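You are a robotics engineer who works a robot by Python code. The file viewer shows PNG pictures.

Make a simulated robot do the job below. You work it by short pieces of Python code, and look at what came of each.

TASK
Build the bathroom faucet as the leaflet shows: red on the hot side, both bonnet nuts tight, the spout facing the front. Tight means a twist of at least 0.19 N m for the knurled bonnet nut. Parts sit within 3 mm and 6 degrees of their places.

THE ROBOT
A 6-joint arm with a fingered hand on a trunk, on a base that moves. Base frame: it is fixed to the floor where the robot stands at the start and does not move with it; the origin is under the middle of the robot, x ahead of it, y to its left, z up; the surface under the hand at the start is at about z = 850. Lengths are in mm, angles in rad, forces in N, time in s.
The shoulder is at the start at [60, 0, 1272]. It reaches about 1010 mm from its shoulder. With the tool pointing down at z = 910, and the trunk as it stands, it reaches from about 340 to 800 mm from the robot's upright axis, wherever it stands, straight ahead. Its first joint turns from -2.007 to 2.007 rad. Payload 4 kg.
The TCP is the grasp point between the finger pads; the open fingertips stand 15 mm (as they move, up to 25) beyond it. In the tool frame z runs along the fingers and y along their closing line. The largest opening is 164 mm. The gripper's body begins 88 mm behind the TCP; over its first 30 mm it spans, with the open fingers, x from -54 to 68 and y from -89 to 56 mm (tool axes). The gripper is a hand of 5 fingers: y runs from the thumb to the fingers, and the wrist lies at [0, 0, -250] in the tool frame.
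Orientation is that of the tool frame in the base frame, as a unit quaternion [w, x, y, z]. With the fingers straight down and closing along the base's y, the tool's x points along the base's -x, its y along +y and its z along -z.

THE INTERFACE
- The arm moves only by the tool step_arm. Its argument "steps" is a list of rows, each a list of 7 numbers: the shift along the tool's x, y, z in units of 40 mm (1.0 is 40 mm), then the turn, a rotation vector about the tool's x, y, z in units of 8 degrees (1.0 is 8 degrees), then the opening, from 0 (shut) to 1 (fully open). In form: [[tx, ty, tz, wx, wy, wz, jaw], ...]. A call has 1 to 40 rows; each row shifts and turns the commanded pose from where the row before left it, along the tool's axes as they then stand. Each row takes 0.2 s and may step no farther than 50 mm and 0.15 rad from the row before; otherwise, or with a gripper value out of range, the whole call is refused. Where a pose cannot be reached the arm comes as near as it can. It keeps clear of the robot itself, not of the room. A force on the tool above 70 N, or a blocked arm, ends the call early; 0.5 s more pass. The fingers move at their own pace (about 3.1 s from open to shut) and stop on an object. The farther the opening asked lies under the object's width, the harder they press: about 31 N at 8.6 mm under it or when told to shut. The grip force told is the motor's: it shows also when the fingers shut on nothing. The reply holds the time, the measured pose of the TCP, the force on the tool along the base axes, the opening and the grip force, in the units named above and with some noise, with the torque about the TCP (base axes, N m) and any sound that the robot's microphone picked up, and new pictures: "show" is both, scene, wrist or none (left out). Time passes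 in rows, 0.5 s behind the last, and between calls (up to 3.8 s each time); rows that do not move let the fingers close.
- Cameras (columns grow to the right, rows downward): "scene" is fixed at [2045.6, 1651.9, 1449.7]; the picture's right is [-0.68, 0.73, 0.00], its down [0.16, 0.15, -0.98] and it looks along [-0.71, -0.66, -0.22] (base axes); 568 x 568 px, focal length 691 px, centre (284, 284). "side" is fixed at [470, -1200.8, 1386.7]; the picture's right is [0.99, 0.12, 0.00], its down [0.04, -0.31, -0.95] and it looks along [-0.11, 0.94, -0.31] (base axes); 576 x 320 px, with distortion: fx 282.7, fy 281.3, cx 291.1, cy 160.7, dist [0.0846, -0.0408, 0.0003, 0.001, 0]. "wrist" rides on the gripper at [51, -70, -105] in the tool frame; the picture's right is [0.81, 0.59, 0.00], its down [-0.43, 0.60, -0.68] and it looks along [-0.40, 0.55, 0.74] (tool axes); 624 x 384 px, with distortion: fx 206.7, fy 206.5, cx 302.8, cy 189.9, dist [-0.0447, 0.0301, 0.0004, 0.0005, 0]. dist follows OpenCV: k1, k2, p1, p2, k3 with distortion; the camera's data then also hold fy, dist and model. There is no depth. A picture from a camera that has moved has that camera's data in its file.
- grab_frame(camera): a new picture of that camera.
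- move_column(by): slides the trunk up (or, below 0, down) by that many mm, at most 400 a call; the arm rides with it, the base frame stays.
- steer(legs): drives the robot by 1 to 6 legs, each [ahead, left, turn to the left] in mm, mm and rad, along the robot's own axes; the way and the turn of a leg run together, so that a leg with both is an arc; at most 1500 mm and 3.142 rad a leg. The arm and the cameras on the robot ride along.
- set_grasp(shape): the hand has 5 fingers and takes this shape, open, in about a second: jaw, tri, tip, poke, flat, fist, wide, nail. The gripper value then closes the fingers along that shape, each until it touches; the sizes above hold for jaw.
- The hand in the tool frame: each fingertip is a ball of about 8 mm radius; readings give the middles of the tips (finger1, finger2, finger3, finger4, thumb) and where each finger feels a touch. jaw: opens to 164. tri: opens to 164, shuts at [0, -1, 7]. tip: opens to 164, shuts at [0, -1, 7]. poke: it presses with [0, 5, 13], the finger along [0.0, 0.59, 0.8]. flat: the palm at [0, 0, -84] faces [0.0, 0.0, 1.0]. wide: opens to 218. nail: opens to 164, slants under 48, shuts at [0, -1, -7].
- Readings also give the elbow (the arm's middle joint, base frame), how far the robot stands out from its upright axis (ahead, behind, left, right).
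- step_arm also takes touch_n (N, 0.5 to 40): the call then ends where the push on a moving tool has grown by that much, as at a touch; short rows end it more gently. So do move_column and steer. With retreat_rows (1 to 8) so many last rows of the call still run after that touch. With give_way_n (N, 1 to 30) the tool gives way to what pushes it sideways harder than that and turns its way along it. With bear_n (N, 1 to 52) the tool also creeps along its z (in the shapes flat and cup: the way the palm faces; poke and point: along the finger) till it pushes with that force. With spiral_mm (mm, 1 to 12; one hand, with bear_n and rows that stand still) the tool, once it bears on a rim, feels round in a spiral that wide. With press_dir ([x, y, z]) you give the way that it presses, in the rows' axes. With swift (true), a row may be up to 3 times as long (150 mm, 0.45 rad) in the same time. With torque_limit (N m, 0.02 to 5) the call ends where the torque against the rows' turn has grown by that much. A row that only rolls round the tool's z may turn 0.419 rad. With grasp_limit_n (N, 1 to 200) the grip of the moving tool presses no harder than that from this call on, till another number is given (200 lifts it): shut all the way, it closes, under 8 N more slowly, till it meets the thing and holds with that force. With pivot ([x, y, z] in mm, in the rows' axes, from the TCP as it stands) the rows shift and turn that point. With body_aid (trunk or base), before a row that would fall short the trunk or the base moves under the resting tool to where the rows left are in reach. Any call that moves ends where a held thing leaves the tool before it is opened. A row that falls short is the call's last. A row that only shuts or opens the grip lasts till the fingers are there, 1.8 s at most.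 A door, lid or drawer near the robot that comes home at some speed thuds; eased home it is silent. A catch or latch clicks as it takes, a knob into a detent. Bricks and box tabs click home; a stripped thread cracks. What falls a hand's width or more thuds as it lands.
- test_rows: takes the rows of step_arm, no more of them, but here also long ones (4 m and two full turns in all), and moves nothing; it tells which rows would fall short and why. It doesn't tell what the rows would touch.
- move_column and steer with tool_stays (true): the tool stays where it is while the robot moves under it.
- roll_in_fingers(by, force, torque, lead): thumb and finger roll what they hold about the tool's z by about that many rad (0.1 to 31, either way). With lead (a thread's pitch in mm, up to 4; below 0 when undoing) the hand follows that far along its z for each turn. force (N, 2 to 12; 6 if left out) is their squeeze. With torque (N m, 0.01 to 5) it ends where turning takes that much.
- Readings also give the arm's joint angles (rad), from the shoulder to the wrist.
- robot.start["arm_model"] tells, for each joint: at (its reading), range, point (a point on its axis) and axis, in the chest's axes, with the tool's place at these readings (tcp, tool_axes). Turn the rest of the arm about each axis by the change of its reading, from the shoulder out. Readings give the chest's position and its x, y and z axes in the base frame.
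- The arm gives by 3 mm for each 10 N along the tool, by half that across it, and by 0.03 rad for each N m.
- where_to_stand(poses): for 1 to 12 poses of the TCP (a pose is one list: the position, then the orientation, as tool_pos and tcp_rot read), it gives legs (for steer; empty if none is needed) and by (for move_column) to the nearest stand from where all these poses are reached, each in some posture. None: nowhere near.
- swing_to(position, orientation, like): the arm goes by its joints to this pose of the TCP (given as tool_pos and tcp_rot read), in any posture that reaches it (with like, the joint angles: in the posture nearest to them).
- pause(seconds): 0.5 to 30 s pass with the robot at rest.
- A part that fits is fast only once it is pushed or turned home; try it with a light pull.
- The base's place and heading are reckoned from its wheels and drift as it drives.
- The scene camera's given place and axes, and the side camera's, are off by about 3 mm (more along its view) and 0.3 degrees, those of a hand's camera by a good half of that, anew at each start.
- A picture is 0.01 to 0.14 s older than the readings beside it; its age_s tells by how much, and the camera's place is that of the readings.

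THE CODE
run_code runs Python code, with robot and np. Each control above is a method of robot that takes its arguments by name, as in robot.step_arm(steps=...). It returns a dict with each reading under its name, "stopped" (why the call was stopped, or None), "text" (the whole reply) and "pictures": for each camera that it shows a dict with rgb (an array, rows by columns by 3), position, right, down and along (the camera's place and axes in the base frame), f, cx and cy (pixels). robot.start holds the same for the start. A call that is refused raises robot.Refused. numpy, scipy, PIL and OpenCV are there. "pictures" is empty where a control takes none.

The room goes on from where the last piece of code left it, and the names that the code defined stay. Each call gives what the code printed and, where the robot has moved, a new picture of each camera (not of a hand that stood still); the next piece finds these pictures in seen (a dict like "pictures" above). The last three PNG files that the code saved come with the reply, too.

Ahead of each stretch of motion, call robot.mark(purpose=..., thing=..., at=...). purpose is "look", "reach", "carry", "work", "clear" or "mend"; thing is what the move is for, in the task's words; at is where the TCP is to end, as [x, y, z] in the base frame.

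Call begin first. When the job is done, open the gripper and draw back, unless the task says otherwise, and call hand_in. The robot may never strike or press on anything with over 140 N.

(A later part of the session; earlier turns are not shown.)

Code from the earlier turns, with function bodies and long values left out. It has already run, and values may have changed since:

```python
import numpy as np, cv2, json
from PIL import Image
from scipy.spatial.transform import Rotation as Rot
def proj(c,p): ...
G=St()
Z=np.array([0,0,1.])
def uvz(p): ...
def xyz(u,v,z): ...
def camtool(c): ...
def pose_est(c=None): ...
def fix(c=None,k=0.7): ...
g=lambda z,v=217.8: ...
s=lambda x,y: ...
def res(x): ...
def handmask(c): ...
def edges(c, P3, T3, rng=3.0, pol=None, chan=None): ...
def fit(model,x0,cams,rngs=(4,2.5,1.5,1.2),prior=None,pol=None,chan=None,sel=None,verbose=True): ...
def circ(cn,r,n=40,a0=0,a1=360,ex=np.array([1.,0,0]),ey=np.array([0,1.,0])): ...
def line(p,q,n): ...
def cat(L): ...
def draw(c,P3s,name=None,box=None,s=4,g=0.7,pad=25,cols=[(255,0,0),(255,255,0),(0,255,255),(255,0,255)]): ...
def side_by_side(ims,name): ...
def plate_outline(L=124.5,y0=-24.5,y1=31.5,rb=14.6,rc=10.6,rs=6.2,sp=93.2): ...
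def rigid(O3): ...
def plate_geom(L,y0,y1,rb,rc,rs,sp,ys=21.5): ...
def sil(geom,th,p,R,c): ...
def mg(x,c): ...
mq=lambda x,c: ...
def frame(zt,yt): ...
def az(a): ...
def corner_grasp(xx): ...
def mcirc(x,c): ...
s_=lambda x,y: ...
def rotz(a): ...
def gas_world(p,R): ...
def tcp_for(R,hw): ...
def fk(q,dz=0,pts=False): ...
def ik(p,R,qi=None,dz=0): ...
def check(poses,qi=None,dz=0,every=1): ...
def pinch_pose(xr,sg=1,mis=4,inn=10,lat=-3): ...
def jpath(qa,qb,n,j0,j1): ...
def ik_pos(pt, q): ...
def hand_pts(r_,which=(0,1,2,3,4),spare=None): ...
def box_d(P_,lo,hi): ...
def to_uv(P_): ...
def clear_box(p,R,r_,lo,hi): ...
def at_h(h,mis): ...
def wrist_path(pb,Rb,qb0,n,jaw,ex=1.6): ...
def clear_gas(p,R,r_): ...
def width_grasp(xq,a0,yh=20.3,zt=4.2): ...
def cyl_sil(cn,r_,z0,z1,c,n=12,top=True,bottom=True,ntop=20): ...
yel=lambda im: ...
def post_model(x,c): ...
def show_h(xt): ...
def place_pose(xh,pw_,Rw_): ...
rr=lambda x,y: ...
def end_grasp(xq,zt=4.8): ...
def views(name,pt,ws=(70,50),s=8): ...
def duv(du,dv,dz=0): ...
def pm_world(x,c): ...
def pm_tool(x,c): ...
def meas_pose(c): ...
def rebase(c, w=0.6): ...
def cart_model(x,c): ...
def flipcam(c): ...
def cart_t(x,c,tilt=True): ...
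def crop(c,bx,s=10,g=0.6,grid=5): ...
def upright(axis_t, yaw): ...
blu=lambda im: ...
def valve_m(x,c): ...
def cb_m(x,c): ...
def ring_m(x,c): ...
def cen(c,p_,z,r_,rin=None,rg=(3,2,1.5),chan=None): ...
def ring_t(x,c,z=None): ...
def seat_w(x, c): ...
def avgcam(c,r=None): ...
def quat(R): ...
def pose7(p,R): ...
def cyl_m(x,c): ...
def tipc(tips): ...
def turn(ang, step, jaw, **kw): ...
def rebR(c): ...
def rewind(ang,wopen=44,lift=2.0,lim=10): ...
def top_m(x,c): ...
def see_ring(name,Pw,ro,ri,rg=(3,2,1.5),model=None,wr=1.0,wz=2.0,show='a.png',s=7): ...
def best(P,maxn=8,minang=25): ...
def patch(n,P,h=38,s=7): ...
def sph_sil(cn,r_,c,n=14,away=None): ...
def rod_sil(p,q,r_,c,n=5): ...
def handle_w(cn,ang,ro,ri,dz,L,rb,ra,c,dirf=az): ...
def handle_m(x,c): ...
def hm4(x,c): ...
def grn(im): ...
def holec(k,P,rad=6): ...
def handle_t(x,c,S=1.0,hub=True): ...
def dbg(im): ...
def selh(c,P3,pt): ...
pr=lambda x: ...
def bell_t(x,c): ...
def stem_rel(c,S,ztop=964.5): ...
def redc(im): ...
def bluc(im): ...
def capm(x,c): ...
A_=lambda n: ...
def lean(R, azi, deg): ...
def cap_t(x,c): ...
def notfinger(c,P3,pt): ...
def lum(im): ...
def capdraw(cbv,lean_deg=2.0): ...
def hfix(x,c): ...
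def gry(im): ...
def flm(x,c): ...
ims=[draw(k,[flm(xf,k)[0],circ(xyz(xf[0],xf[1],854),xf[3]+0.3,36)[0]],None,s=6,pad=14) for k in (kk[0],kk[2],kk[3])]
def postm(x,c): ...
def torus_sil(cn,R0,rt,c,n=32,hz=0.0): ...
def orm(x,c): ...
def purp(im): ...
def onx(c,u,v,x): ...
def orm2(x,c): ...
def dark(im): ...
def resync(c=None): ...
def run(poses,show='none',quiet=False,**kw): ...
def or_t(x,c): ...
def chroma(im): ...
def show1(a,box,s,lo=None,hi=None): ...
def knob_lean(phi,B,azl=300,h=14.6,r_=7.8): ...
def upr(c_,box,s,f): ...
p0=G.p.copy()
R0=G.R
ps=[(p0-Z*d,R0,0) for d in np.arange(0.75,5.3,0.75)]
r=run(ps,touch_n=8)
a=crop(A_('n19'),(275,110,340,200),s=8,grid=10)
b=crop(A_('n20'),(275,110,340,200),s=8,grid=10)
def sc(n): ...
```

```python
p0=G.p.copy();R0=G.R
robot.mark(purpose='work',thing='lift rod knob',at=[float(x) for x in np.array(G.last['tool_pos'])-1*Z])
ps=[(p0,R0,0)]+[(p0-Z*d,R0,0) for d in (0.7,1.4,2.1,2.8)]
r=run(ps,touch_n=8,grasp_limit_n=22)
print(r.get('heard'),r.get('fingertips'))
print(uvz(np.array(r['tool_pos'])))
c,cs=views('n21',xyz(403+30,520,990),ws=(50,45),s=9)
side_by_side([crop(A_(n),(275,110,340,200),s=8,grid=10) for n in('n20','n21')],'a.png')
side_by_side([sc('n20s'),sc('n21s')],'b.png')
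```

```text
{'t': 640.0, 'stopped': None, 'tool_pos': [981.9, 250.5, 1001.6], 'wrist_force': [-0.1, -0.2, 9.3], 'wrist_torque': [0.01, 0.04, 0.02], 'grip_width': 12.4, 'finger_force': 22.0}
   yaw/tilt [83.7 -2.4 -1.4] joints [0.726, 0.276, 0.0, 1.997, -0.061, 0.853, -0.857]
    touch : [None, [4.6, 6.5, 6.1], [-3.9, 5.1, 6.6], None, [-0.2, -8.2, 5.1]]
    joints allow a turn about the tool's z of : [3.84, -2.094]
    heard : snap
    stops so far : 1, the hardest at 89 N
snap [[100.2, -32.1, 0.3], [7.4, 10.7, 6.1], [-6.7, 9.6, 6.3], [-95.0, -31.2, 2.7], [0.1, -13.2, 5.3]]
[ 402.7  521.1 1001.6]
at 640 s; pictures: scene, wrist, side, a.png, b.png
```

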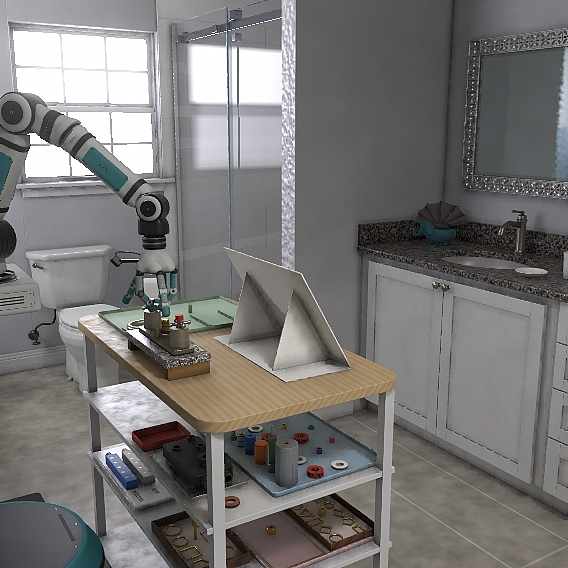

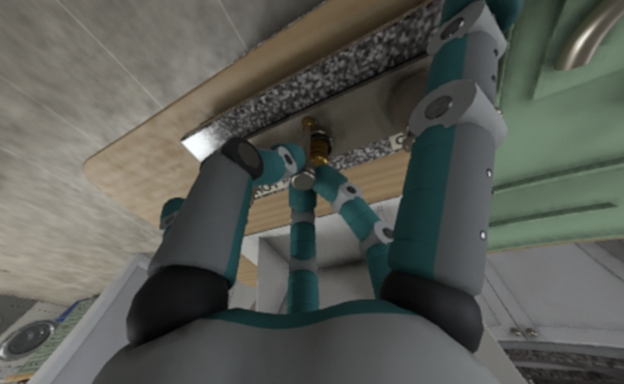

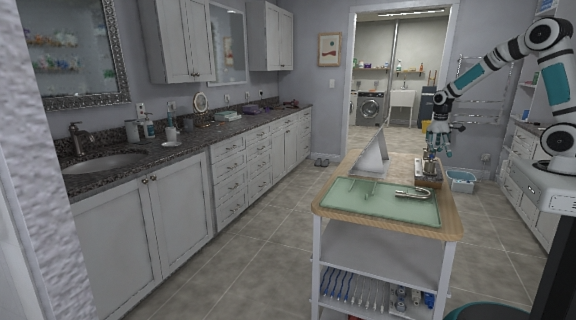

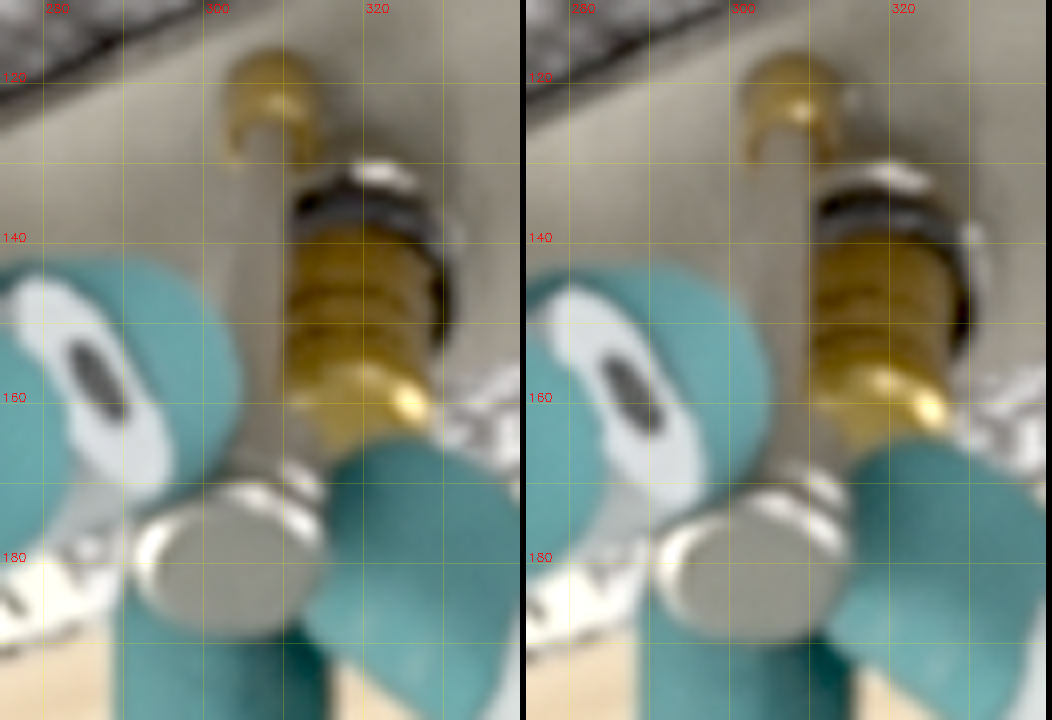

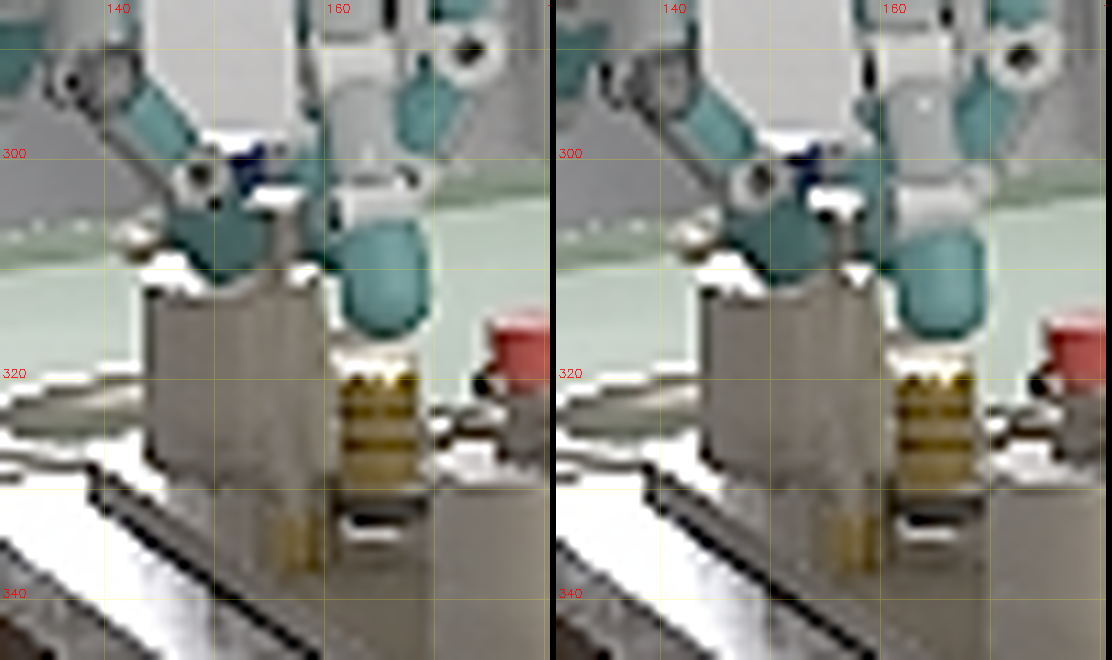

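```python
print(len(G.log),type(G.log[0]))
for r_ in G.log:
    if isinstance(r_,dict):
        f=r_.get('wrist_force')
        if r_.get('heard') or (f and f[2]>2.0):
            print(r_.get('t'),uvz(np.array(r_['tool_pos'])).round(0),'F',f,'w',r_.get('grip_width'),r_.get('finger_force'),r_.get('heard'),(r_.get('stopped') or '')[:40])
```

```text
249 <class 'dict'>
45.1 [100. 212. 874.] F [-0.4, 0.4, 4.3] w 57.7 9.6 None 
62.8 [ 97. 213. 872.] F [0.2, 0.0, 2.4] w 60.9 10.3 None 
64.9 [ 96. 213. 872.] F [-0.5, 0.2, 3.0] w 65.7 0.2 None stopped in row 3: the force on the tool 
71.2 [ 313.  315. 1018.] F [-1.3, 0.2, 0.2] w 43.1 5.5 thud stopped in row 16: the held thing left t
149.7 [408. 535. 971.] F [-1.2, -3.4, 17.4] w 4.5 0.0 None 
178.5 [379. 380. 955.] F [-0.6, 0.7, 3.9] w 34.1 0.1 None stopped in row 6: the force on the tool 
187.9 [ 99. 305. 877.] F [0.1, 0.8, 2.4] w 63.7 13.7 None 
201.0 [380. 524. 939.] F [-3.5, -1.0, 4.8] w 55.4 31.0 None stopped in row 8: the force on the tool 
223.4 [378. 425. 979.] F [0.6, 1.1, 8.8] w 4.0 12.1 None 
256.8 [ 86.  54. 854.] F [-0.2, 0.2, 2.1] w 20.3 4.9 None 
281.3 [-14. 101. 855.] F [0.6, -0.7, 3.3] w 20.5 5.1 None 
321.2 [384. 617. 956.] F [-1.4, 0.9, 3.2] w 33.6 10.0 None 
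331.4 [384. 617. 953.] F [-0.9, 0.8, 3.1] w 32.1 10.0 None 
341.5 [384. 617. 952.] F [1.1, -1.0, 3.1] w 32.0 10.5 None 
376.5 [378. 428. 956.] F [-2.8, -1.6, 2.1] w 32.2 10.2 None 
386.5 [377. 428. 954.] F [-1.8, 0.5, 4.2] w 28.3 9.4 None 
396.4 [379. 428. 952.] F [-0.9, -0.3, 4.3] w 31.3 10.4 None 
467.4 [394. 615. 980.] F [-1.2, 0.3, 8.2] w 34.4 14.4 None 
469.0 [394. 616. 979.] F [-0.2, -1.0, 4.2] w 47.6 0.0 None 
505.7 [ 376.  428. 1000.] F [0.2, 0.6, -0.1] w 16.6 10.1 snap stopped in row 9: the force on the tool 
526.0 [386. 618. 997.] F [0.0, -0.9, 0.6] w 15.5 8.5 snap stopped in row 10: the force on the tool
537.9 [319.  18. 869.] F [0.2, 0.2, 3.0] w 25.5 5.9 None 
550.8 [378. 527. 929.] F [1.2, -2.5, 4.6] w 34.5 21.1 None stopped in row 8: the force on the tool 
551.7 [378. 530. 940.] F [2.2, 3.2, 27.4] w 130.3 0.0 None 
565.9 [ 43. 155. 854.] F [0.9, -0.1, 2.5] w 25.8 4.6 None 
588.5 [384. 626. 984.] F [-0.4, -0.4, 2.9] w 32.7 7.9 None 
620.1 [375.  19. 880.] F [0.2, -0.1, 2.8] w 8.9 3.8 None 
621.7 [357.  32. 880.] F [2.0, -2.0, 5.2] w 8.3 4.5 None 
638.7 [ 404.  523. 1004.] F [-0.2, -0.8, 7.2] w 12.8 10.2 None 
640.0 [ 403.  521. 1002.] F [-0.1, -0.2, 9.3] w 12.4 22.0 snap
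at 640 s; pictures: none, as the robot has not moved
```

```python
for r_ in G.log:
    if r_.get('t',0)>205:
        f=r_.get('wrist_force')
        print(r_.get('t'),uvz(np.array(r_['tool_pos'])).round(1),'F',f,'w',r_.get('grip_width'),r_.get('finger_force'),r_.get('shape'),r_.get('heard') or '',(r_.get('stopped') or '')[:46])
```

```text
[382.4 615.4 948.6] F [-1.1, -2.3, 0.2] w 33.9 27.7 jaw  
351.6 [382.5 615.9 948.6] F [-0.3, -1.8, 1.1] w 34.0 28.3 jaw  stopped in row 4: the torque grew by the amoun
352.4 [382.6 615.8 948.6] F [-1.6, 0.7, 0.3] w 34.0 28.1 jaw  
353.7 [383.6 615.9 948. ] F [-0.3, 0.1, 0.3] w 48.9 0.0 jaw  
360.2 [219.8  28.2 906.2] F [0.1, 1.0, -0.3] w 51.2 0.2 jaw  
361.9 [224.3  26.1 884.5] F [0.1, -0.8, 0.0] w 47.2 0.1 jaw  
363.3 [224.3  26.2 884. ] F [-0.6, 0.3, 0.4] w 31.5 14.2 jaw  
368.5 [378.9 424.8 995. ] F [0.5, 0.2, -1.5] w 32.5 20.0 jaw  
371.9 [377.7 427.4 957. ] F [-1.9, -0.8, -2.5] w 32.5 20.1 jaw  stopped in row 14: the force on the tool chang
376.5 [378.4 428.  955.6] F [-2.8, -1.6, 2.1] w 32.2 10.2 jaw  
382.0 [378.8 427.4 956.3] F [-0.6, 0.5, 0.5] w 28.1 10.3 jaw  
386.5 [376.8 427.5 953.6] F [-1.8, 0.5, 4.2] w 28.3 9.4 jaw  
391.9 [377.3 427.2 953.2] F [-0.7, 0.9, 0.0] w 31.2 10.1 jaw  
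396.4 [378.6 427.8 951.9] F [-0.9, -0.3, 4.3] w 31.3 10.4 jaw  
400.9 [379.1 427.8 952.1] F [-0.1, 0.2, 0.2] w 31.0 7.1 jaw  
403.5 [376.4 427.4 950.7] F [-1.5, 0.3, 2.0] w 31.5 9.7 jaw  stopped in row 11: the torque grew by the amou
404.3 [376.3 427.4 950.3] F [-1.7, 2.5, -0.2] w 32.0 28.1 jaw  
405.8 [376.8 427.2 950.3] F [0.4, 2.1, -0.5] w 31.4 28.5 jaw  stopped in row 4: the torque grew by the amoun
406.5 [376.8 427.4 950.2] F [-1.0, 0.1, 0.2] w 32.3 28.0 jaw  
407.9 [377.9 428.  950.4] F [-0.1, 0.5, 0.0] w 47.6 0.1 jaw  
412.5 [362.9 103.4 921.2] F [-0.1, 0.4, -0.5] w 59.5 0.0 jaw  
414.3 [365.  105.  893.8] F [-0.2, -0.5, -0.4] w 55.5 0.1 jaw  
415.8 [365.  105.2 894. ] F [-0.7, 0.0, 0.0] w 37.2 12.5 jaw  
417.0 [367.8 105.2 941.8] F [0.3, 0.1, -0.5] w 36.7 17.8 jaw  
421.1 [ 377.8  425.2 1007.2] F [0.0, -0.5, -0.1] w 36.6 18.9 jaw  
425.0 [378.7 427.  955.9] F [0.2, -0.2, 1.2] w 36.6 17.6 jaw  stopped in row 17: the force on the tool chang
426.3 [378.7 427.  955.8] F [0.4, -0.3, 0.2] w 59.6 0.0 jaw  
431.4 [140.6  82.4 921.4] F [-0.6, -0.1, -0.7] w 62.1 0.1 jaw  
433.3 [141.2  85.1 893.7] F [-1.2, 0.0, 0.1] w 56.4 0.0 jaw  
434.8 [141.2  85.1 893.5] F [-0.4, 1.1, 0.3] w 43.5 18.1 jaw  
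436.5 [140.8  85.5 978.3] F [0.3, 0.3, -0.5] w 43.4 18.6 jaw  
440.9 [ 383.8  617.3 1042.3] F [-0.4, -0.1, -1.5] w 42.6 18.6 jaw  
443.3 [ 384.   616.8 1008.4] F [0.2, 0.7, -0.5] w 42.6 17.9 jaw  
446.5 [383.3 616.6 955.8] F [0.0, -0.7, 0.1] w 42.6 17.5 jaw  stopped in row 13: the force on the tool chang
447.4 [383.2 616.6 955.4] F [0.2, 0.8, 0.0] w 152.9 0.1 tri  
452.8 [291.2  94.1 906.7] F [-0.1, -0.2, -0.1] w 46.3 0.0 tri  
454.9 [286.7  95.3 871.7] F [0.2, -0.2, -0.9] w 46.2 0.0 tri  
456.4 [286.7  95.3 871.5] F [0.4, -0.7, -0.8] w 33.8 13.7 tri  
457.8 [286.9  96.  907.3] F [-0.2, -0.2, -0.1] w 33.4 13.9 tri  
463.0 [ 392.6  616.1 1022.8] F [-0.8, -1.1, -0.3] w 32.1 14.6 tri  
465.9 [392.8 615.9 982.1] F [0.3, 0.4, -0.2] w 32.7 14.1 tri  stopped in row 12: the force on the tool chang
467.4 [393.6 615.1 980.1] F [-1.2, 0.3, 8.2] w 34.4 14.4 tri  
469.0 [393.6 615.5 979.1] F [-0.2, -1.0, 4.2] w 47.6 0.0 tri  
475.3 [ -8.3  51.7 903.6] F [-0.3, -0.9, 0.4] w 46.9 0.0 tri  
477.0 [ -5.5  51.7 869.5] F [-0.4, -0.1, 0.3] w 46.9 0.2 tri  
478.5 [ -5.5  51.8 870. ] F [0.1, 0.0, 0.1] w 33.2 13.7 tri  
480.0 [  0.6  53.2 906.3] F [-0.4, -0.5, -1.2] w 32.8 14.2 tri  
485.1 [ 377.8  438.7 1023.1] F [-0.2, -0.5, -1.1] w 32.0 14.2 tri  
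488.4 [378.3 437.4 979.6] F [-0.7, -0.3, 0.0] w 32.5 14.3 tri  stopped in row 13: the force on the tool chang
489.0 [377.7 436.9 980.6] F [0.5, 0.3, 0.8] w 34.3 0.1 tri  
493.9 [ 88.7 148.4 905. ] F [0.1, -0.2, 0.2] w 32.2 0.1 tri  
495.9 [ 90.3 149.5 871.5] F [0.6, -0.3, 0.7] w 32.2 0.0 tri  
497.5 [ 90.3 149.  871. ] F [0.4, 0.0, -0.2] w 17.4 9.6 tri  
499.0 [ 89.7 147.8 904.6] F [0.3, -0.6, -0.5] w 16.7 9.6 tri  
503.2 [ 376.1  428.3 1025.1] F [-0.5, 0.0, 0.0] w 16.2 10.1 tri  
505.7 [ 376.1  428.5 1000. ] F [0.2, 0.6, -0.1] w 16.6 10.1 tri snap stopped in row 9: the force on the tool change
506.9 [376.7 427.5 999.5] F [0.4, -0.1, -2.8] w 16.3 9.8 tri  
508.4 [ 377.3  428.  1000.7] F [0.4, 0.3, 0.5] w 31.4 0.0 tri  
512.8 [ 30.8 109.3 905.9] F [-0.6, 0.1, 0.1] w 32.2 0.0 tri  
514.6 [ 31.9 110.4 870.6] F [0.0, -0.3, -0.2] w 32.2 0.1 tri  
516.5 [ 31.8 110.5 870.7] F [-0.8, 1.0, -0.4] w 15.2 10.6 tri  
518.0 [ 30.1 110.3 905.4] F [-0.9, -0.1, -0.7] w 15.2 9.1 tri  
523.4 [ 383.4  620.1 1021. ] F [-0.1, -0.2, 0.3] w 14.1 8.0 tri  
526.0 [385.7 617.8 996.9] F [0.0, -0.9, 0.6] w 15.5 8.5 tri snap stopped in row 10: the force on the tool chang
527.2 [386.  619.  999.4] F [-0.5, -0.9, -3.7] w 14.9 9.6 tri  
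528.9 [ 386.2  617.9 1000.8] F [-0.4, -0.4, 0.3] w 37.0 0.1 tri  
534.1 [320.1  21.  904.6] F [-0.9, 0.0, 0.1] w 37.0 0.1 tri  
536.6 [318.2  18.6 870. ] F [0.0, -0.6, 0.5] w 37.2 0.1 tri  stopped in row 8: the force on the tool change
537.9 [319.4  18.3 869.2] F [0.2, 0.2, 3.0] w 25.5 5.9 tri  
539.1 [320.1  20.5 893.1] F [0.0, 0.3, -0.3] w 25.7 5.7 tri  
543.6 [377.8 522.9 988.5] F [-0.2, -0.5, -1.7] w 25.7 6.6 tri  
547.3 [381.1 520.3 932.1] F [0.1, 1.2, 0.9] w 25.7 5.7 tri  stopped in row 16: the force on the tool chang
548.5 [382.6 521.2 930.9] F [0.2, -0.1, 0.2] w 33.0 0.1 tri  
550.8 [377.9 527.4 929.2] F [1.2, -2.5, 4.6] w 34.5 21.1 tri  stopped in row 8: the force on the tool passed
551.7 [377.8 530.5 940.2] F [2.2, 3.2, 27.4] w 130.3 0.0 nail  
557.0 [ 43.1 157.4 882.7] F [-0.1, -0.2, -0.6] w 84.2 0.0 nail  
559.9 [ 43.2 157.3 882.7] F [-0.1, -0.5, 0.0] w 99.4 0.0 nail  
562.1 [ 43.2 157.3 882.7] F [-0.4, -0.5, 0.3] w 36.0 0.0 nail  
564.6 [ 44.  154.9 855. ] F [0.8, 1.3, 0.7] w 36.9 0.0 nail  stopped in row 8: the force on the tool change
565.9 [ 43.4 154.8 854.4] F [0.9, -0.1, 2.5] w 25.8 4.6 nail  
567.1 [ 44.8 154.3 881. ] F [0.4, -0.1, 0.3] w 24.6 5.0 nail  
572.0 [384.5 523.7 974.6] F [0.8, -0.4, -0.9] w 25.2 5.1 nail  
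575.7 [382.1 520.4 926.5] F [0.2, 0.3, 0.7] w 24.5 5.1 nail  stopped in row 15: the force on the tool chang
577.2 [381.  519.8 925.2] F [0.7, 0.6, -0.7] w 32.4 0.0 nail  
579.0 [ 382.7  522.  1021.6] F [-0.8, 0.4, -0.5] w 32.4 0.0 nail  
579.9 [ 381.7  520.4 1019.7] F [-0.1, 0.3, -0.2] w 155.5 0.0 tri  
583.2 [ 388.6  621.9 1010.9] F [-0.2, 0.9, 0.8] w 46.2 0.1 tri  
585.0 [389.4 623.9 983.6] F [-0.1, -0.3, -0.7] w 44.7 0.1 tri  
586.5 [389.5 624.1 983.4] F [1.2, 0.4, 0.1] w 32.4 7.7 tri  
588.5 [384.  625.8 984.4] F [-0.4, -0.4, 2.9] w 32.7 7.9 tri  
590.0 [382.7 626.6 983.6] F [0.7, 0.0, 0.5] w 46.4 0.1 tri  
594.6 [129.4 131.  943.9] F [0.0, 0.8, -0.7] w 23.4 0.0 tri  
596.6 [128.8 133.1 935.8] F [0.8, 0.8, -0.8] w 21.3 0.1 tri  
598.3 [128.8 133.  935.6] F [0.4, 0.9, 0.2] w 2.9 13.8 tri  
600.0 [128.6 132.7 983.4] F [-0.6, 0.3, -0.2] w 2.9 13.9 tri  
604.5 [ 403.4  520.3 1024.6] F [1.5, -0.5, 0.0] w 3.2 13.6 tri  
606.6 [ 404.6  521.1 1008.6] F [-0.1, 0.4, 0.1] w 3.1 14.2 tri  stopped in row 8: the force on the tool change
609.1 [404.5 523.  979.6] F [-1.3, 0.1, 1.3] w 2.8 13.7 tri  
609.6 [404.5 522.7 979.4] F [-0.4, 0.4, 1.3] w 3.2 13.7 tri  
611.0 [404.8 523.1 979.2] F [-0.4, -0.1, 0.6] w 23.0 0.1 tri  
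616.1 [374.5  17.5 906. ] F [-0.6, -0.9, -0.5] w 23.2 0.1 tri  
618.4 [373.5  17.  879.8] F [1.1, -0.8, 0.6] w 23.2 0.0 tri  stopped in row 8: the force on the tool change
620.1 [374.8  18.7 879.5] F [0.2, -0.1, 2.8] w 8.9 3.8 tri  
621.7 [357.2  31.7 880.2] F [2.0, -2.0, 5.2] w 8.3 4.5 tri  
623.8 [356.8  32.  880.2] F [0.0, -0.3, -0.4] w 23.3 0.0 tri  
625.2 [355.5  37.5 882.7] F [0.0, -0.3, -0.4] w 24.4 0.0 tri  
626.8 [356.4  33.5 871.3] F [-0.5, 0.4, 0.3] w 24.4 0.0 tri  
628.1 [356.4  33.4 871.2] F [0.5, -0.2, 0.6] w 11.5 9.8 tri  
629.6 [356.3  34.1 906.5] F [-0.5, -0.3, 0.4] w 11.5 9.3 tri  
633.9 [ 399.9  525.3 1034.5] F [-0.1, 0.2, -0.1] w 12.0 9.5 tri  
636.8 [ 400.4  519.9 1006.7] F [-0.6, -0.9, 0.3] w 12.0 10.4 tri  stopped in row 12: the force on the tool chang
638.7 [ 404.2  523.  1003.5] F [-0.2, -0.8, 7.2] w 12.8 10.2 tri  
640.0 [ 402.7  521.1 1001.6] F [-0.1, -0.2, 9.3] w 12.4 22.0 tri snap
at 640 s; pictures: none, as the robot has not moved
```

```python
for nm,P in [('C',xyz(378.3,426.3,980)),('H',xyz(383.7,616,980))]:
    print(nm,best(P,14))
ims=[patch(n,xyz(378.3,426.3,980),h=34) for n in ['h10','h11']]+[patch('k3',xyz(378.3,426.3,980),h=34)]
side_by_side(ims,'a.png')
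ims=[patch(n,xyz(383.7,616,980),h=34) for n in ['h4','h5','k9']]
side_by_side(ims,'b.png')
```

```text
C [(91, 'n8', [224.0, 156.0], False), (98, 'n4', [258.0, 169.0], True), (100, 'n6', [240.0, 148.0], False), (100, 'n7', [236.0, 146.0], False), (102, 'n3', [270.0, 182.0], False), (102, 'n5', [246.0, 143.0], True), (103, 'n2', [271.0, 180.0], True), (104, 'p6', [548.0, 116.0], False), (105, 'p7', [539.0, 118.0], False), (112, 'n1', [273.0, 165.0], True), (113, 'p5', [507.0, 110.0], False), (114, 'w5', [301.0, 217.0], False), (115, 'v7', [301.0, 213.0], False), (115, 'v8', [300.0, 213.0], False)]
H [(99, 'o5', [19.0, 148.0], False), (101, 'f4', [42.0, 136.0], False), (101, 'f5', [42.0, 141.0], False), (108, 'm3', [526.0, 194.0], False), (113, 'u7', [301.0, 213.0], False), (113, 'u7_1', [301.0, 213.0], False), (115, 'u7_0', [300.0, 212.0], False), (116, 'u6', [301.0, 209.0], False), (119, 'be3', [302.0, 206.0], False), (119, 'u5', [300.0, 205.0], False), (120, 'u4', [302.0, 204.0], False), (121, 'm2', [488.0, 148.0], False), (127, 'x5', [299.0, 190.0], False), (131, 'o4', [141.0, 103.0], False)]
Traceback (most recent call last):
  File "code271", line 3, in <module>
    ims=[patch(n,xyz(378.3,426.3,980),h=34) for n in ['h10','h11']]+[patch('k3',xyz(378.3,426.3,980),h=34)]
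         ~~~~~^^^^^^^^^^^^^^^^^^^^^^^^^^^^^
  File "code174", line 4, in patch
    return crop(k,(x0,y0,x1,y1),s=max(3,int(460/(2*hh))),grid=10)
  File "code112", line 4, in crop
    im=np.ascontiguousarray(cv2.resize(enh(c['rgbf'][y0:y1,x0:x1],g=g),None,fx=s,fy=s,interpolation=cv2.INTER_CUBIC));ov=im.copy()
                                       ~~~^^^^^^^^^^^^^^^^^^^^^^^^^^^^
  File "code8", line 3, in enh
    im=im.astype(np.float32);lo=np.percentile(im,0.5) if lo is None else lo;hi=np.percentile(im,99.5) if hi is None else hi
                                ~~~~~~~~~~~~~^^^^^^^^
IndexError: index -1 is out of bounds for axis 0 with size 0
at 640 s; pictures: none, as the robot has not moved
```

```python
def pp(names,P,f,h=34):
    ims=[]
    for n in names:
        try:
            k=A_(n);q=proj(k,P)
            if 0<q[0]<624 and 0<q[1]<384 and (P-k['position'])@np.array(k['along'])>0 and np.linalg.norm(P-k['position'])<230:
                im=patch(n,P,h=h).copy();cv2.putText(im,n,(20,40),0,0.8,(255,0,255),2);ims.append(im)
        except Exception as e: pass
    print(len(ims))
    rows=[]
    for i in range(0,len(ims),3):
        g=ims[i:i+3];rows.append(np.concatenate([cv2.resize(x,(420,420)) for x in g]+[np.zeros((420,420,3),np.uint8)]*(3-len(g)),1))
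    Image.fromarray(np.concatenate(rows[:3],0)).save(f)
pp(['h7','h8','h9','h10','k2','k3','k4','k5','k5b','k6'],xyz(378.3,426.3,980),'a.png')
pp(['h3','h4','h5','h6','k9','k10','k11','m10','m11','m12','m13'],xyz(383.7,616,980),'b.png')
```

```text
4
10
at 640 s; pictures: a.png, b.png
```

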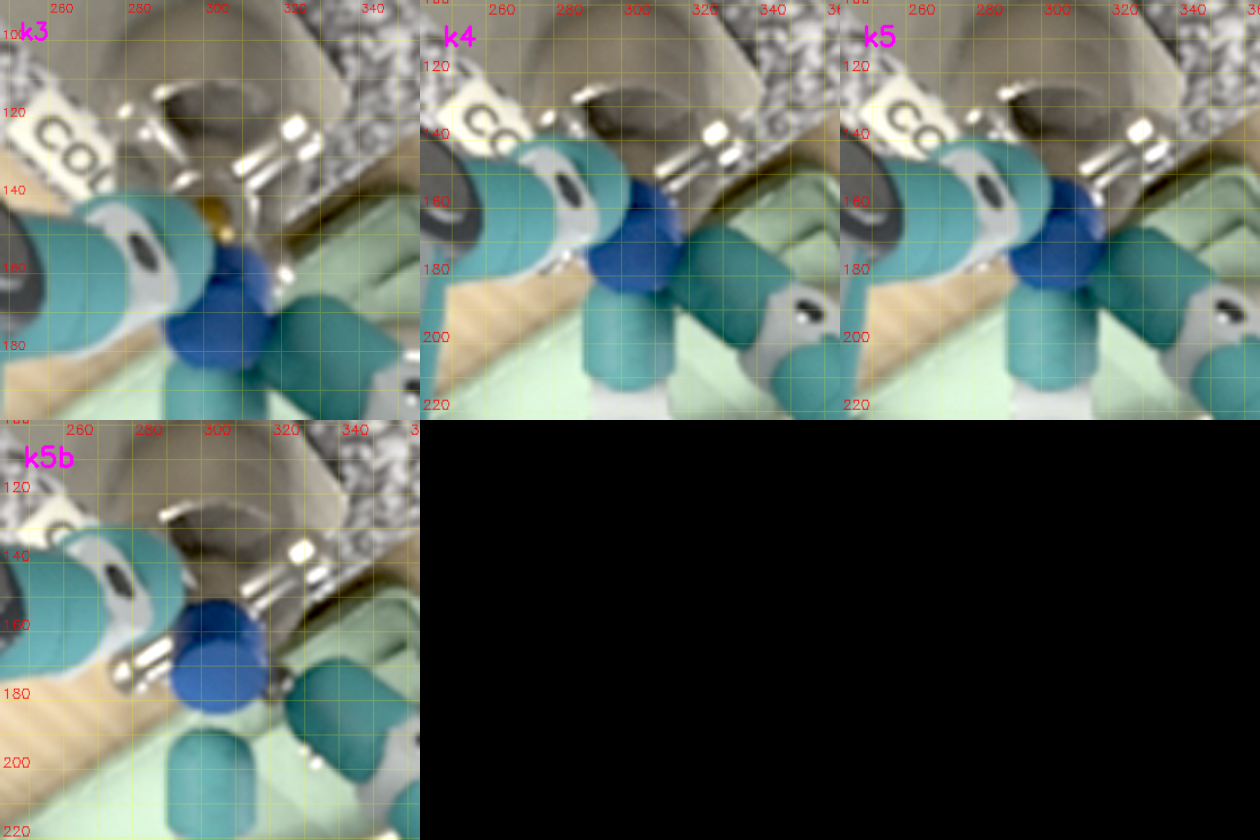

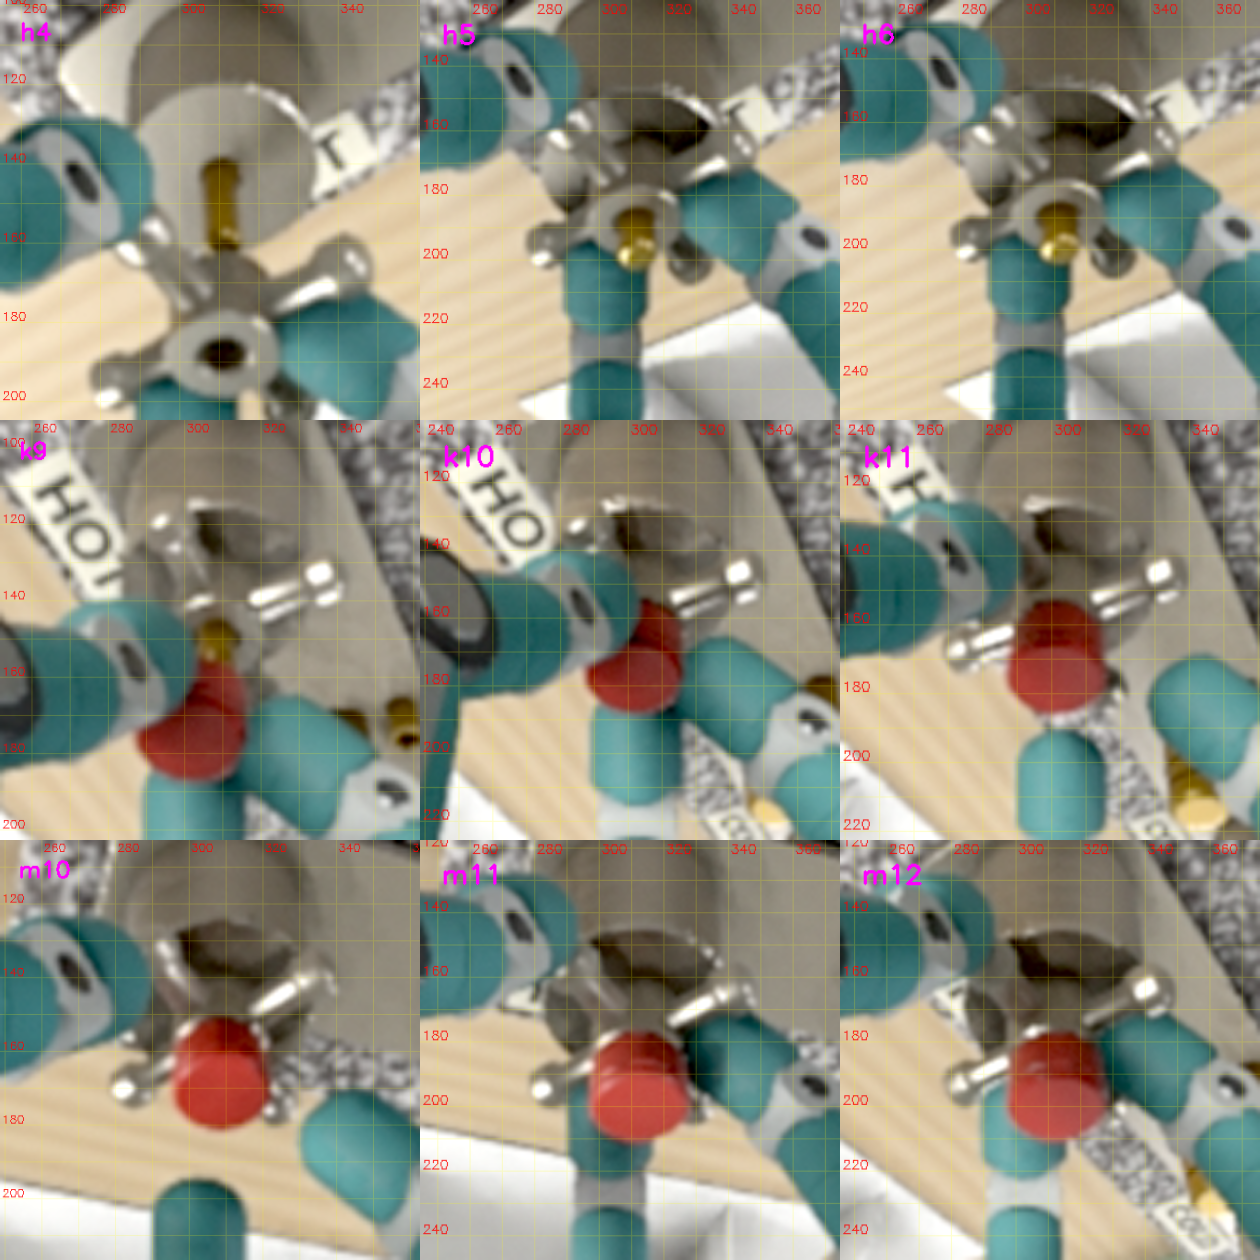

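```python
for P in [xyz(255,208,876),xyz(330,208,876),xyz(375,248,876),xyz(330,288,876)]:
    print(uvz(P),best(P,16))
```

```text
[255. 208. 876.] [(117, 'u1', [333.0, 63.0], False), (152, 'u0', [328.0, 38.0], False), (154, 'u2', [326.0, 46.0], False), (202, 'h1', [429.0, 232.0], True), (202, 'h2', [429.0, 232.0], True), (211, 'b0', [520.0, 79.0], False), (217, 'r21', [107.0, 68.0], False), (221, 'h3', [412.0, 202.0], True), (223, 'h0', [414.0, 202.0], True), (224, 'r20', [115.0, 64.0], False), (226, 'b2', [499.0, 68.0], False), (234, 'p2', [570.0, 133.0], False), (234, 'p3', [570.0, 133.0], False), (248, 'c1', [220.0, 217.0], False), (248, 'p0', [537.0, 118.0], False), (256, 'r22', [145.0, 54.0], False)]
[330. 208. 876.] [(193, 'c1', [230.0, 167.0], False), (212, 'b0', [425.0, 162.0], False), (216, 'c2', [237.0, 149.0], False), (226, 'h1', [356.0, 264.0], False), (226, 'h2', [356.0, 264.0], False), (227, 'b2', [417.0, 147.0], False), (234, 'c0', [241.0, 139.0], False), (242, 'h0', [350.0, 235.0], False), (243, 'h3', [350.0, 235.0], False), (275, 'st1', [397.0, 77.0], False), (279, 'n15', [339.0, 291.0], False), (280, 'f1', [195.0, 282.0], False), (280, 'n14', [338.0, 279.0], False), (284, 'n12', [339.0, 282.0], False), (285, 'n13', [339.0, 282.0], False), (289, 'f2', [204.0, 263.0], False)]
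[375. 248. 876.] [(177, 'c1', [183.0, 101.0], False), (202, 'c2', [197.0, 88.0], False), (221, 'c0', [206.0, 82.0], False), (245, 'v7', [62.0, 32.0], False), (247, 'w5', [67.0, 51.0], False), (251, 'v8', [74.0, 61.0], False), (253, 'b0', [417.0, 207.0], True), (255, 'st1', [364.0, 30.0], False), (264, 'b2', [410.0, 192.0], False), (267, 'n8', [365.0, 213.0], True), (272, 'w4', [99.0, 45.0], False), (275, 'n7', [365.0, 208.0], True), (277, 'n6', [366.0, 208.0], True), (278, 'w3', [117.0, 39.0], False), (279, 'h1', [345.0, 288.0], False), (279, 'h2', [345.0, 289.0], False)]
[330. 288. 876.] [(216, 'c1', [128.0, 136.0], False), (238, 'c2', [147.0, 120.0], False), (254, 'c0', [159.0, 111.0], False), (255, 'n8', [317.0, 210.0], True), (257, 'st1', [324.0, 84.0], False), (263, 'n7', [318.0, 205.0], False), (264, 'n6', [319.0, 205.0], False), (266, 'n5', [321.0, 202.0], False), (267, 'n4', [326.0, 212.0], False), (273, 'b0', [480.0, 193.0], False), (273, 'n3', [328.0, 216.0], False), (274, 'n2', [329.0, 215.0], False), (282, 'n1', [327.0, 207.0], False), (284, 'b2', [468.0, 178.0], False), (291, 'h1', [396.0, 286.0], False), (291, 'h2', [396.0, 286.0], False)]
at 640 s; pictures: none, as the robot has not moved
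```

```python
for n,f in [('c1','a.png'),('h0','b.png'),('b2','c.png')]:
    k=A_(n);print(n,uvz(k['position']))
    P=np.array([xyz(230,195,876),xyz(390,195,876),xyz(390,300,876),xyz(230,300,876),xyz(310,300,876)])
    q=proj(k,P[[0,1,2,4]]);x0,y0=np.maximum(q.min(0)-20,0).astype(int);x1,y1=np.minimum(q.max(0)+20,[624,384]).astype(int)
    Image.fromarray(crop(k,(x0,y0,x1,y1),s=5,grid=10)).save(f)
```

```text
c1 [ 453.6  189.4 1022.9]
h0 [ 232.4   32.  1011.3]
b2 [ 291.6   63.8 1046.5]
at 640 s; pictures: a.png, b.png, c.png
```

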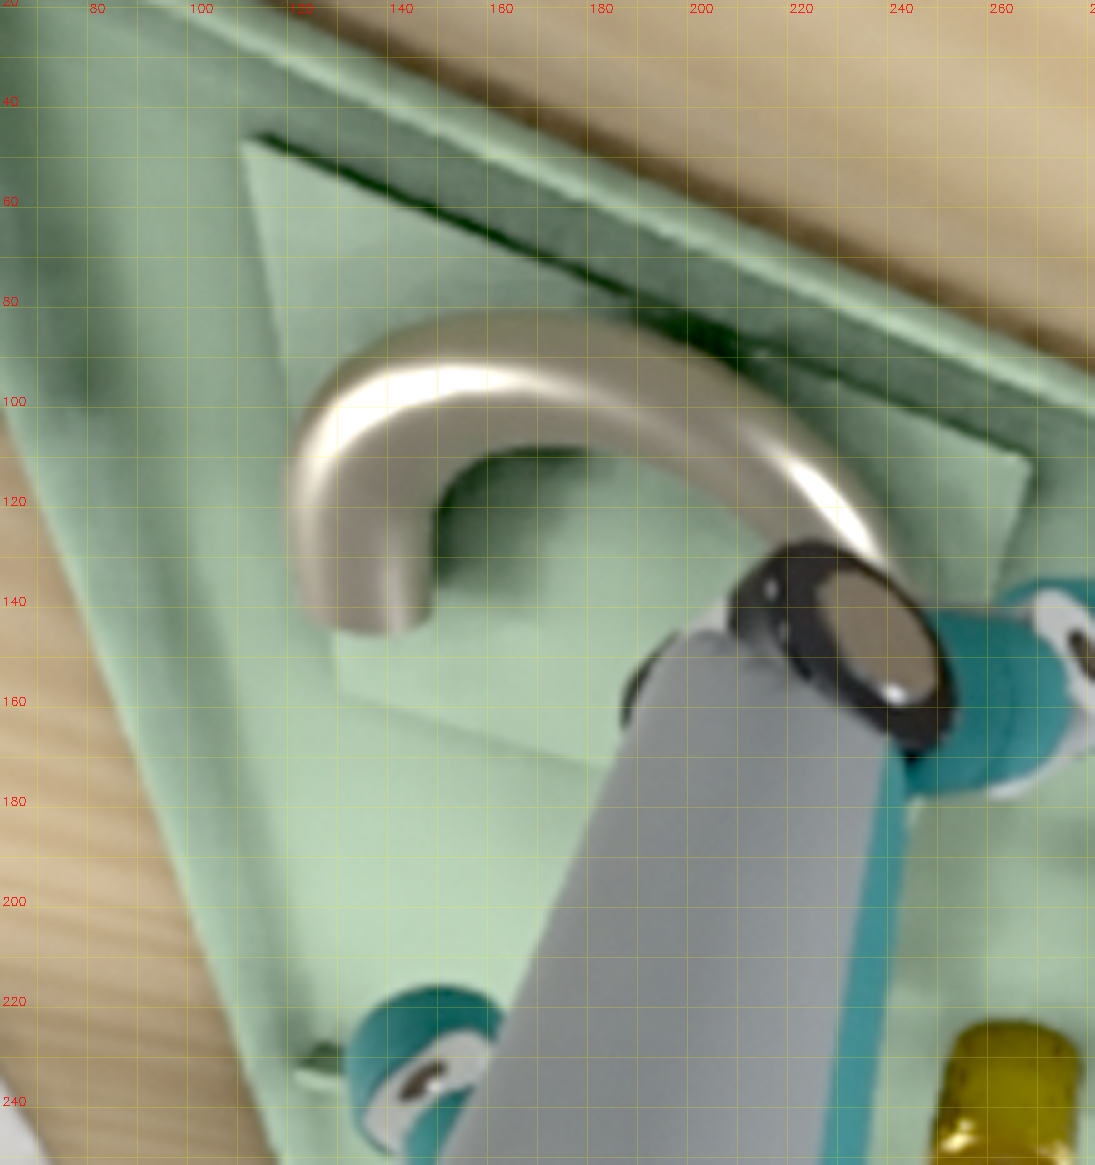

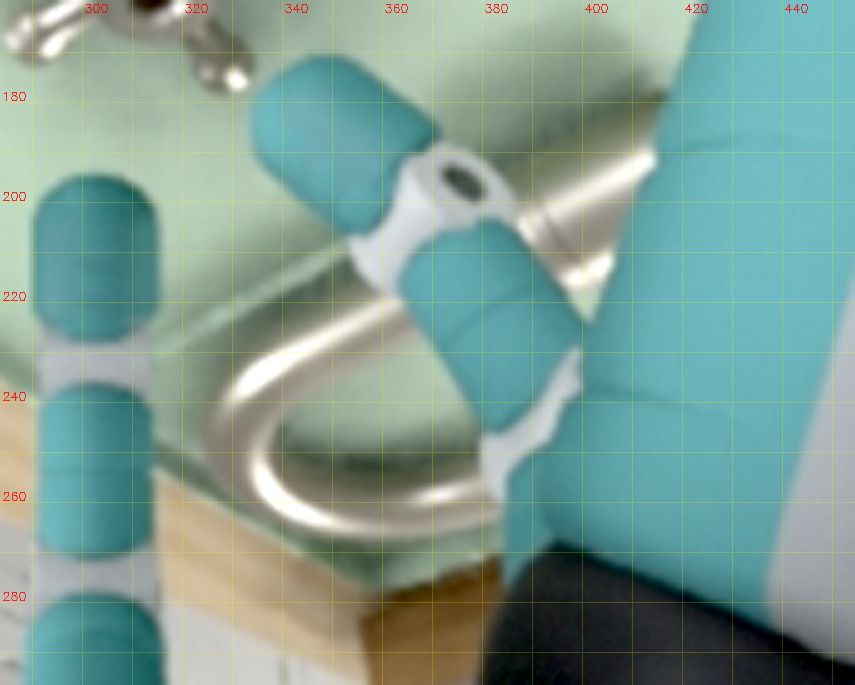

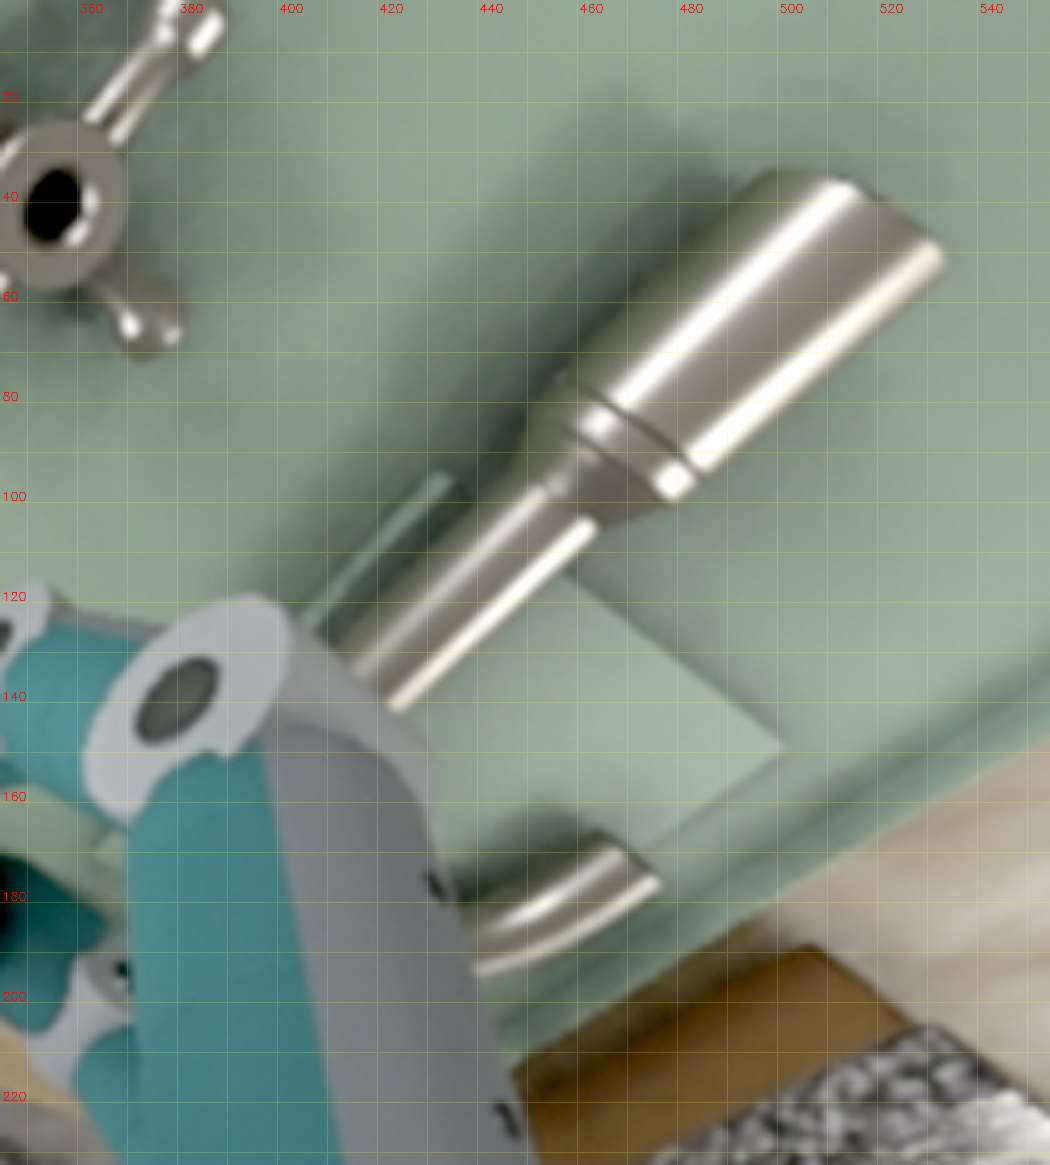

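```python
def spout_line(sh,n=40):
    rs,Ls,rt,Lt,H,Ra,phi,Lo=sh
    a=np.radians(np.linspace(0,phi,n))
    arc=np.stack([Ra-Ra*np.cos(a),0*a,H+Ra*np.sin(a)],1);ta=np.stack([np.sin(a),0*a,np.cos(a)],1)
    st=np.stack([np.zeros(14),np.zeros(14),np.linspace(Lt+2,H-2,14)],1);ts=np.tile([0,0,1.],(14,1))
    ou=arc[-1]+np.outer(np.linspace(1,max(Lo-1,1.5),4),ta[-1]);to=np.tile(ta[-1],(4,1))
    so=np.stack([np.zeros(14),np.zeros(14),np.linspace(2,Ls-2,14)],1)
    P=np.concatenate([so,st,arc,ou]);T=np.concatenate([ts,ts,ta,to]);r=np.concatenate([np.full(14,rs),np.full(14+n+4,rt)])
    return P,T,r,arc[-1]+Lo*ta[-1],ta[-1]
def spout_sil(o,R,sh,c):
    P,T,r,e,te=spout_line(sh);P=o+R.apply(P);T=R.apply(T)
    d=P-c['position'];D=np.linalg.norm(np.cross(T,d),axis=1)[:,None]
    s=np.cross(T,d)/D;b=np.cross(s,T);b*=-np.sign((b*d).sum(1))[:,None];k=r[:,None]/D
    A=[(P+r[:,None]*(s*np.sqrt(1-k*k)+b*k),T),(P+r[:,None]*(-s*np.sqrt(1-k*k)+b*k),-T)]
    for (cn,ax,rr) in [(o,-R.apply([0,0,1.]),sh[0]),(o+R.apply(e),R.apply(te),sh[2])]:
        d=c['position']-cn;ex=d-(d@ax)*ax;ex/=np.linalg.norm(ex);ey=np.cross(ax,ex)
        if d@ax>0: ex=-ex
        A.append(circ(cn,rr,10,-75,75,ex,ey))
    return cat(A)
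def sp_pose(x):
    # x: u,v,z, yaw of the axis (deg, work frame), pitch up, roll
    ez=az(x[3])*np.cos(np.radians(x[4]))+Z*np.sin(np.radians(x[4]));ex=az(x[3]+90);ey=np.cross(ez,ex)
    R=Rot.from_matrix(np.stack([ex,ey,ez],1))*Rot.from_euler('z',x[5],degrees=True)
    return xyz(x[0],x[1],x[2]),R
def spm(x,c):
    o,R=sp_pose(x);return spout_sil(o,R,x[6:],c)
xs=np.array([235,208,872,0,0,0, 13.5,46,8.5,52,100,40,180,10.])
def ovl(x,names,f):
    ims=[]
    for n in names:
        k=A_(n);P=spm(x,k)[0];q=proj(k,P);ok=(q[:,0]>0)&(q[:,0]<624)&(q[:,1]>0)&(q[:,1]<384)
        im=draw(k,[P[ok]],s=3,pad=12);cv2.putText(im,n,(5,20),0,0.6,(255,0,255),2);ims.append(im)
    side_by_side(ims,f)
ovl(xs,['c1','b2'],'a.png');ovl(xs,['h0','r21','u0'],'b.png');ovl(xs,['n15','f1','n20'],'c.png')
```

```text
at 640 s; pictures: a.png, b.png, c.png
```

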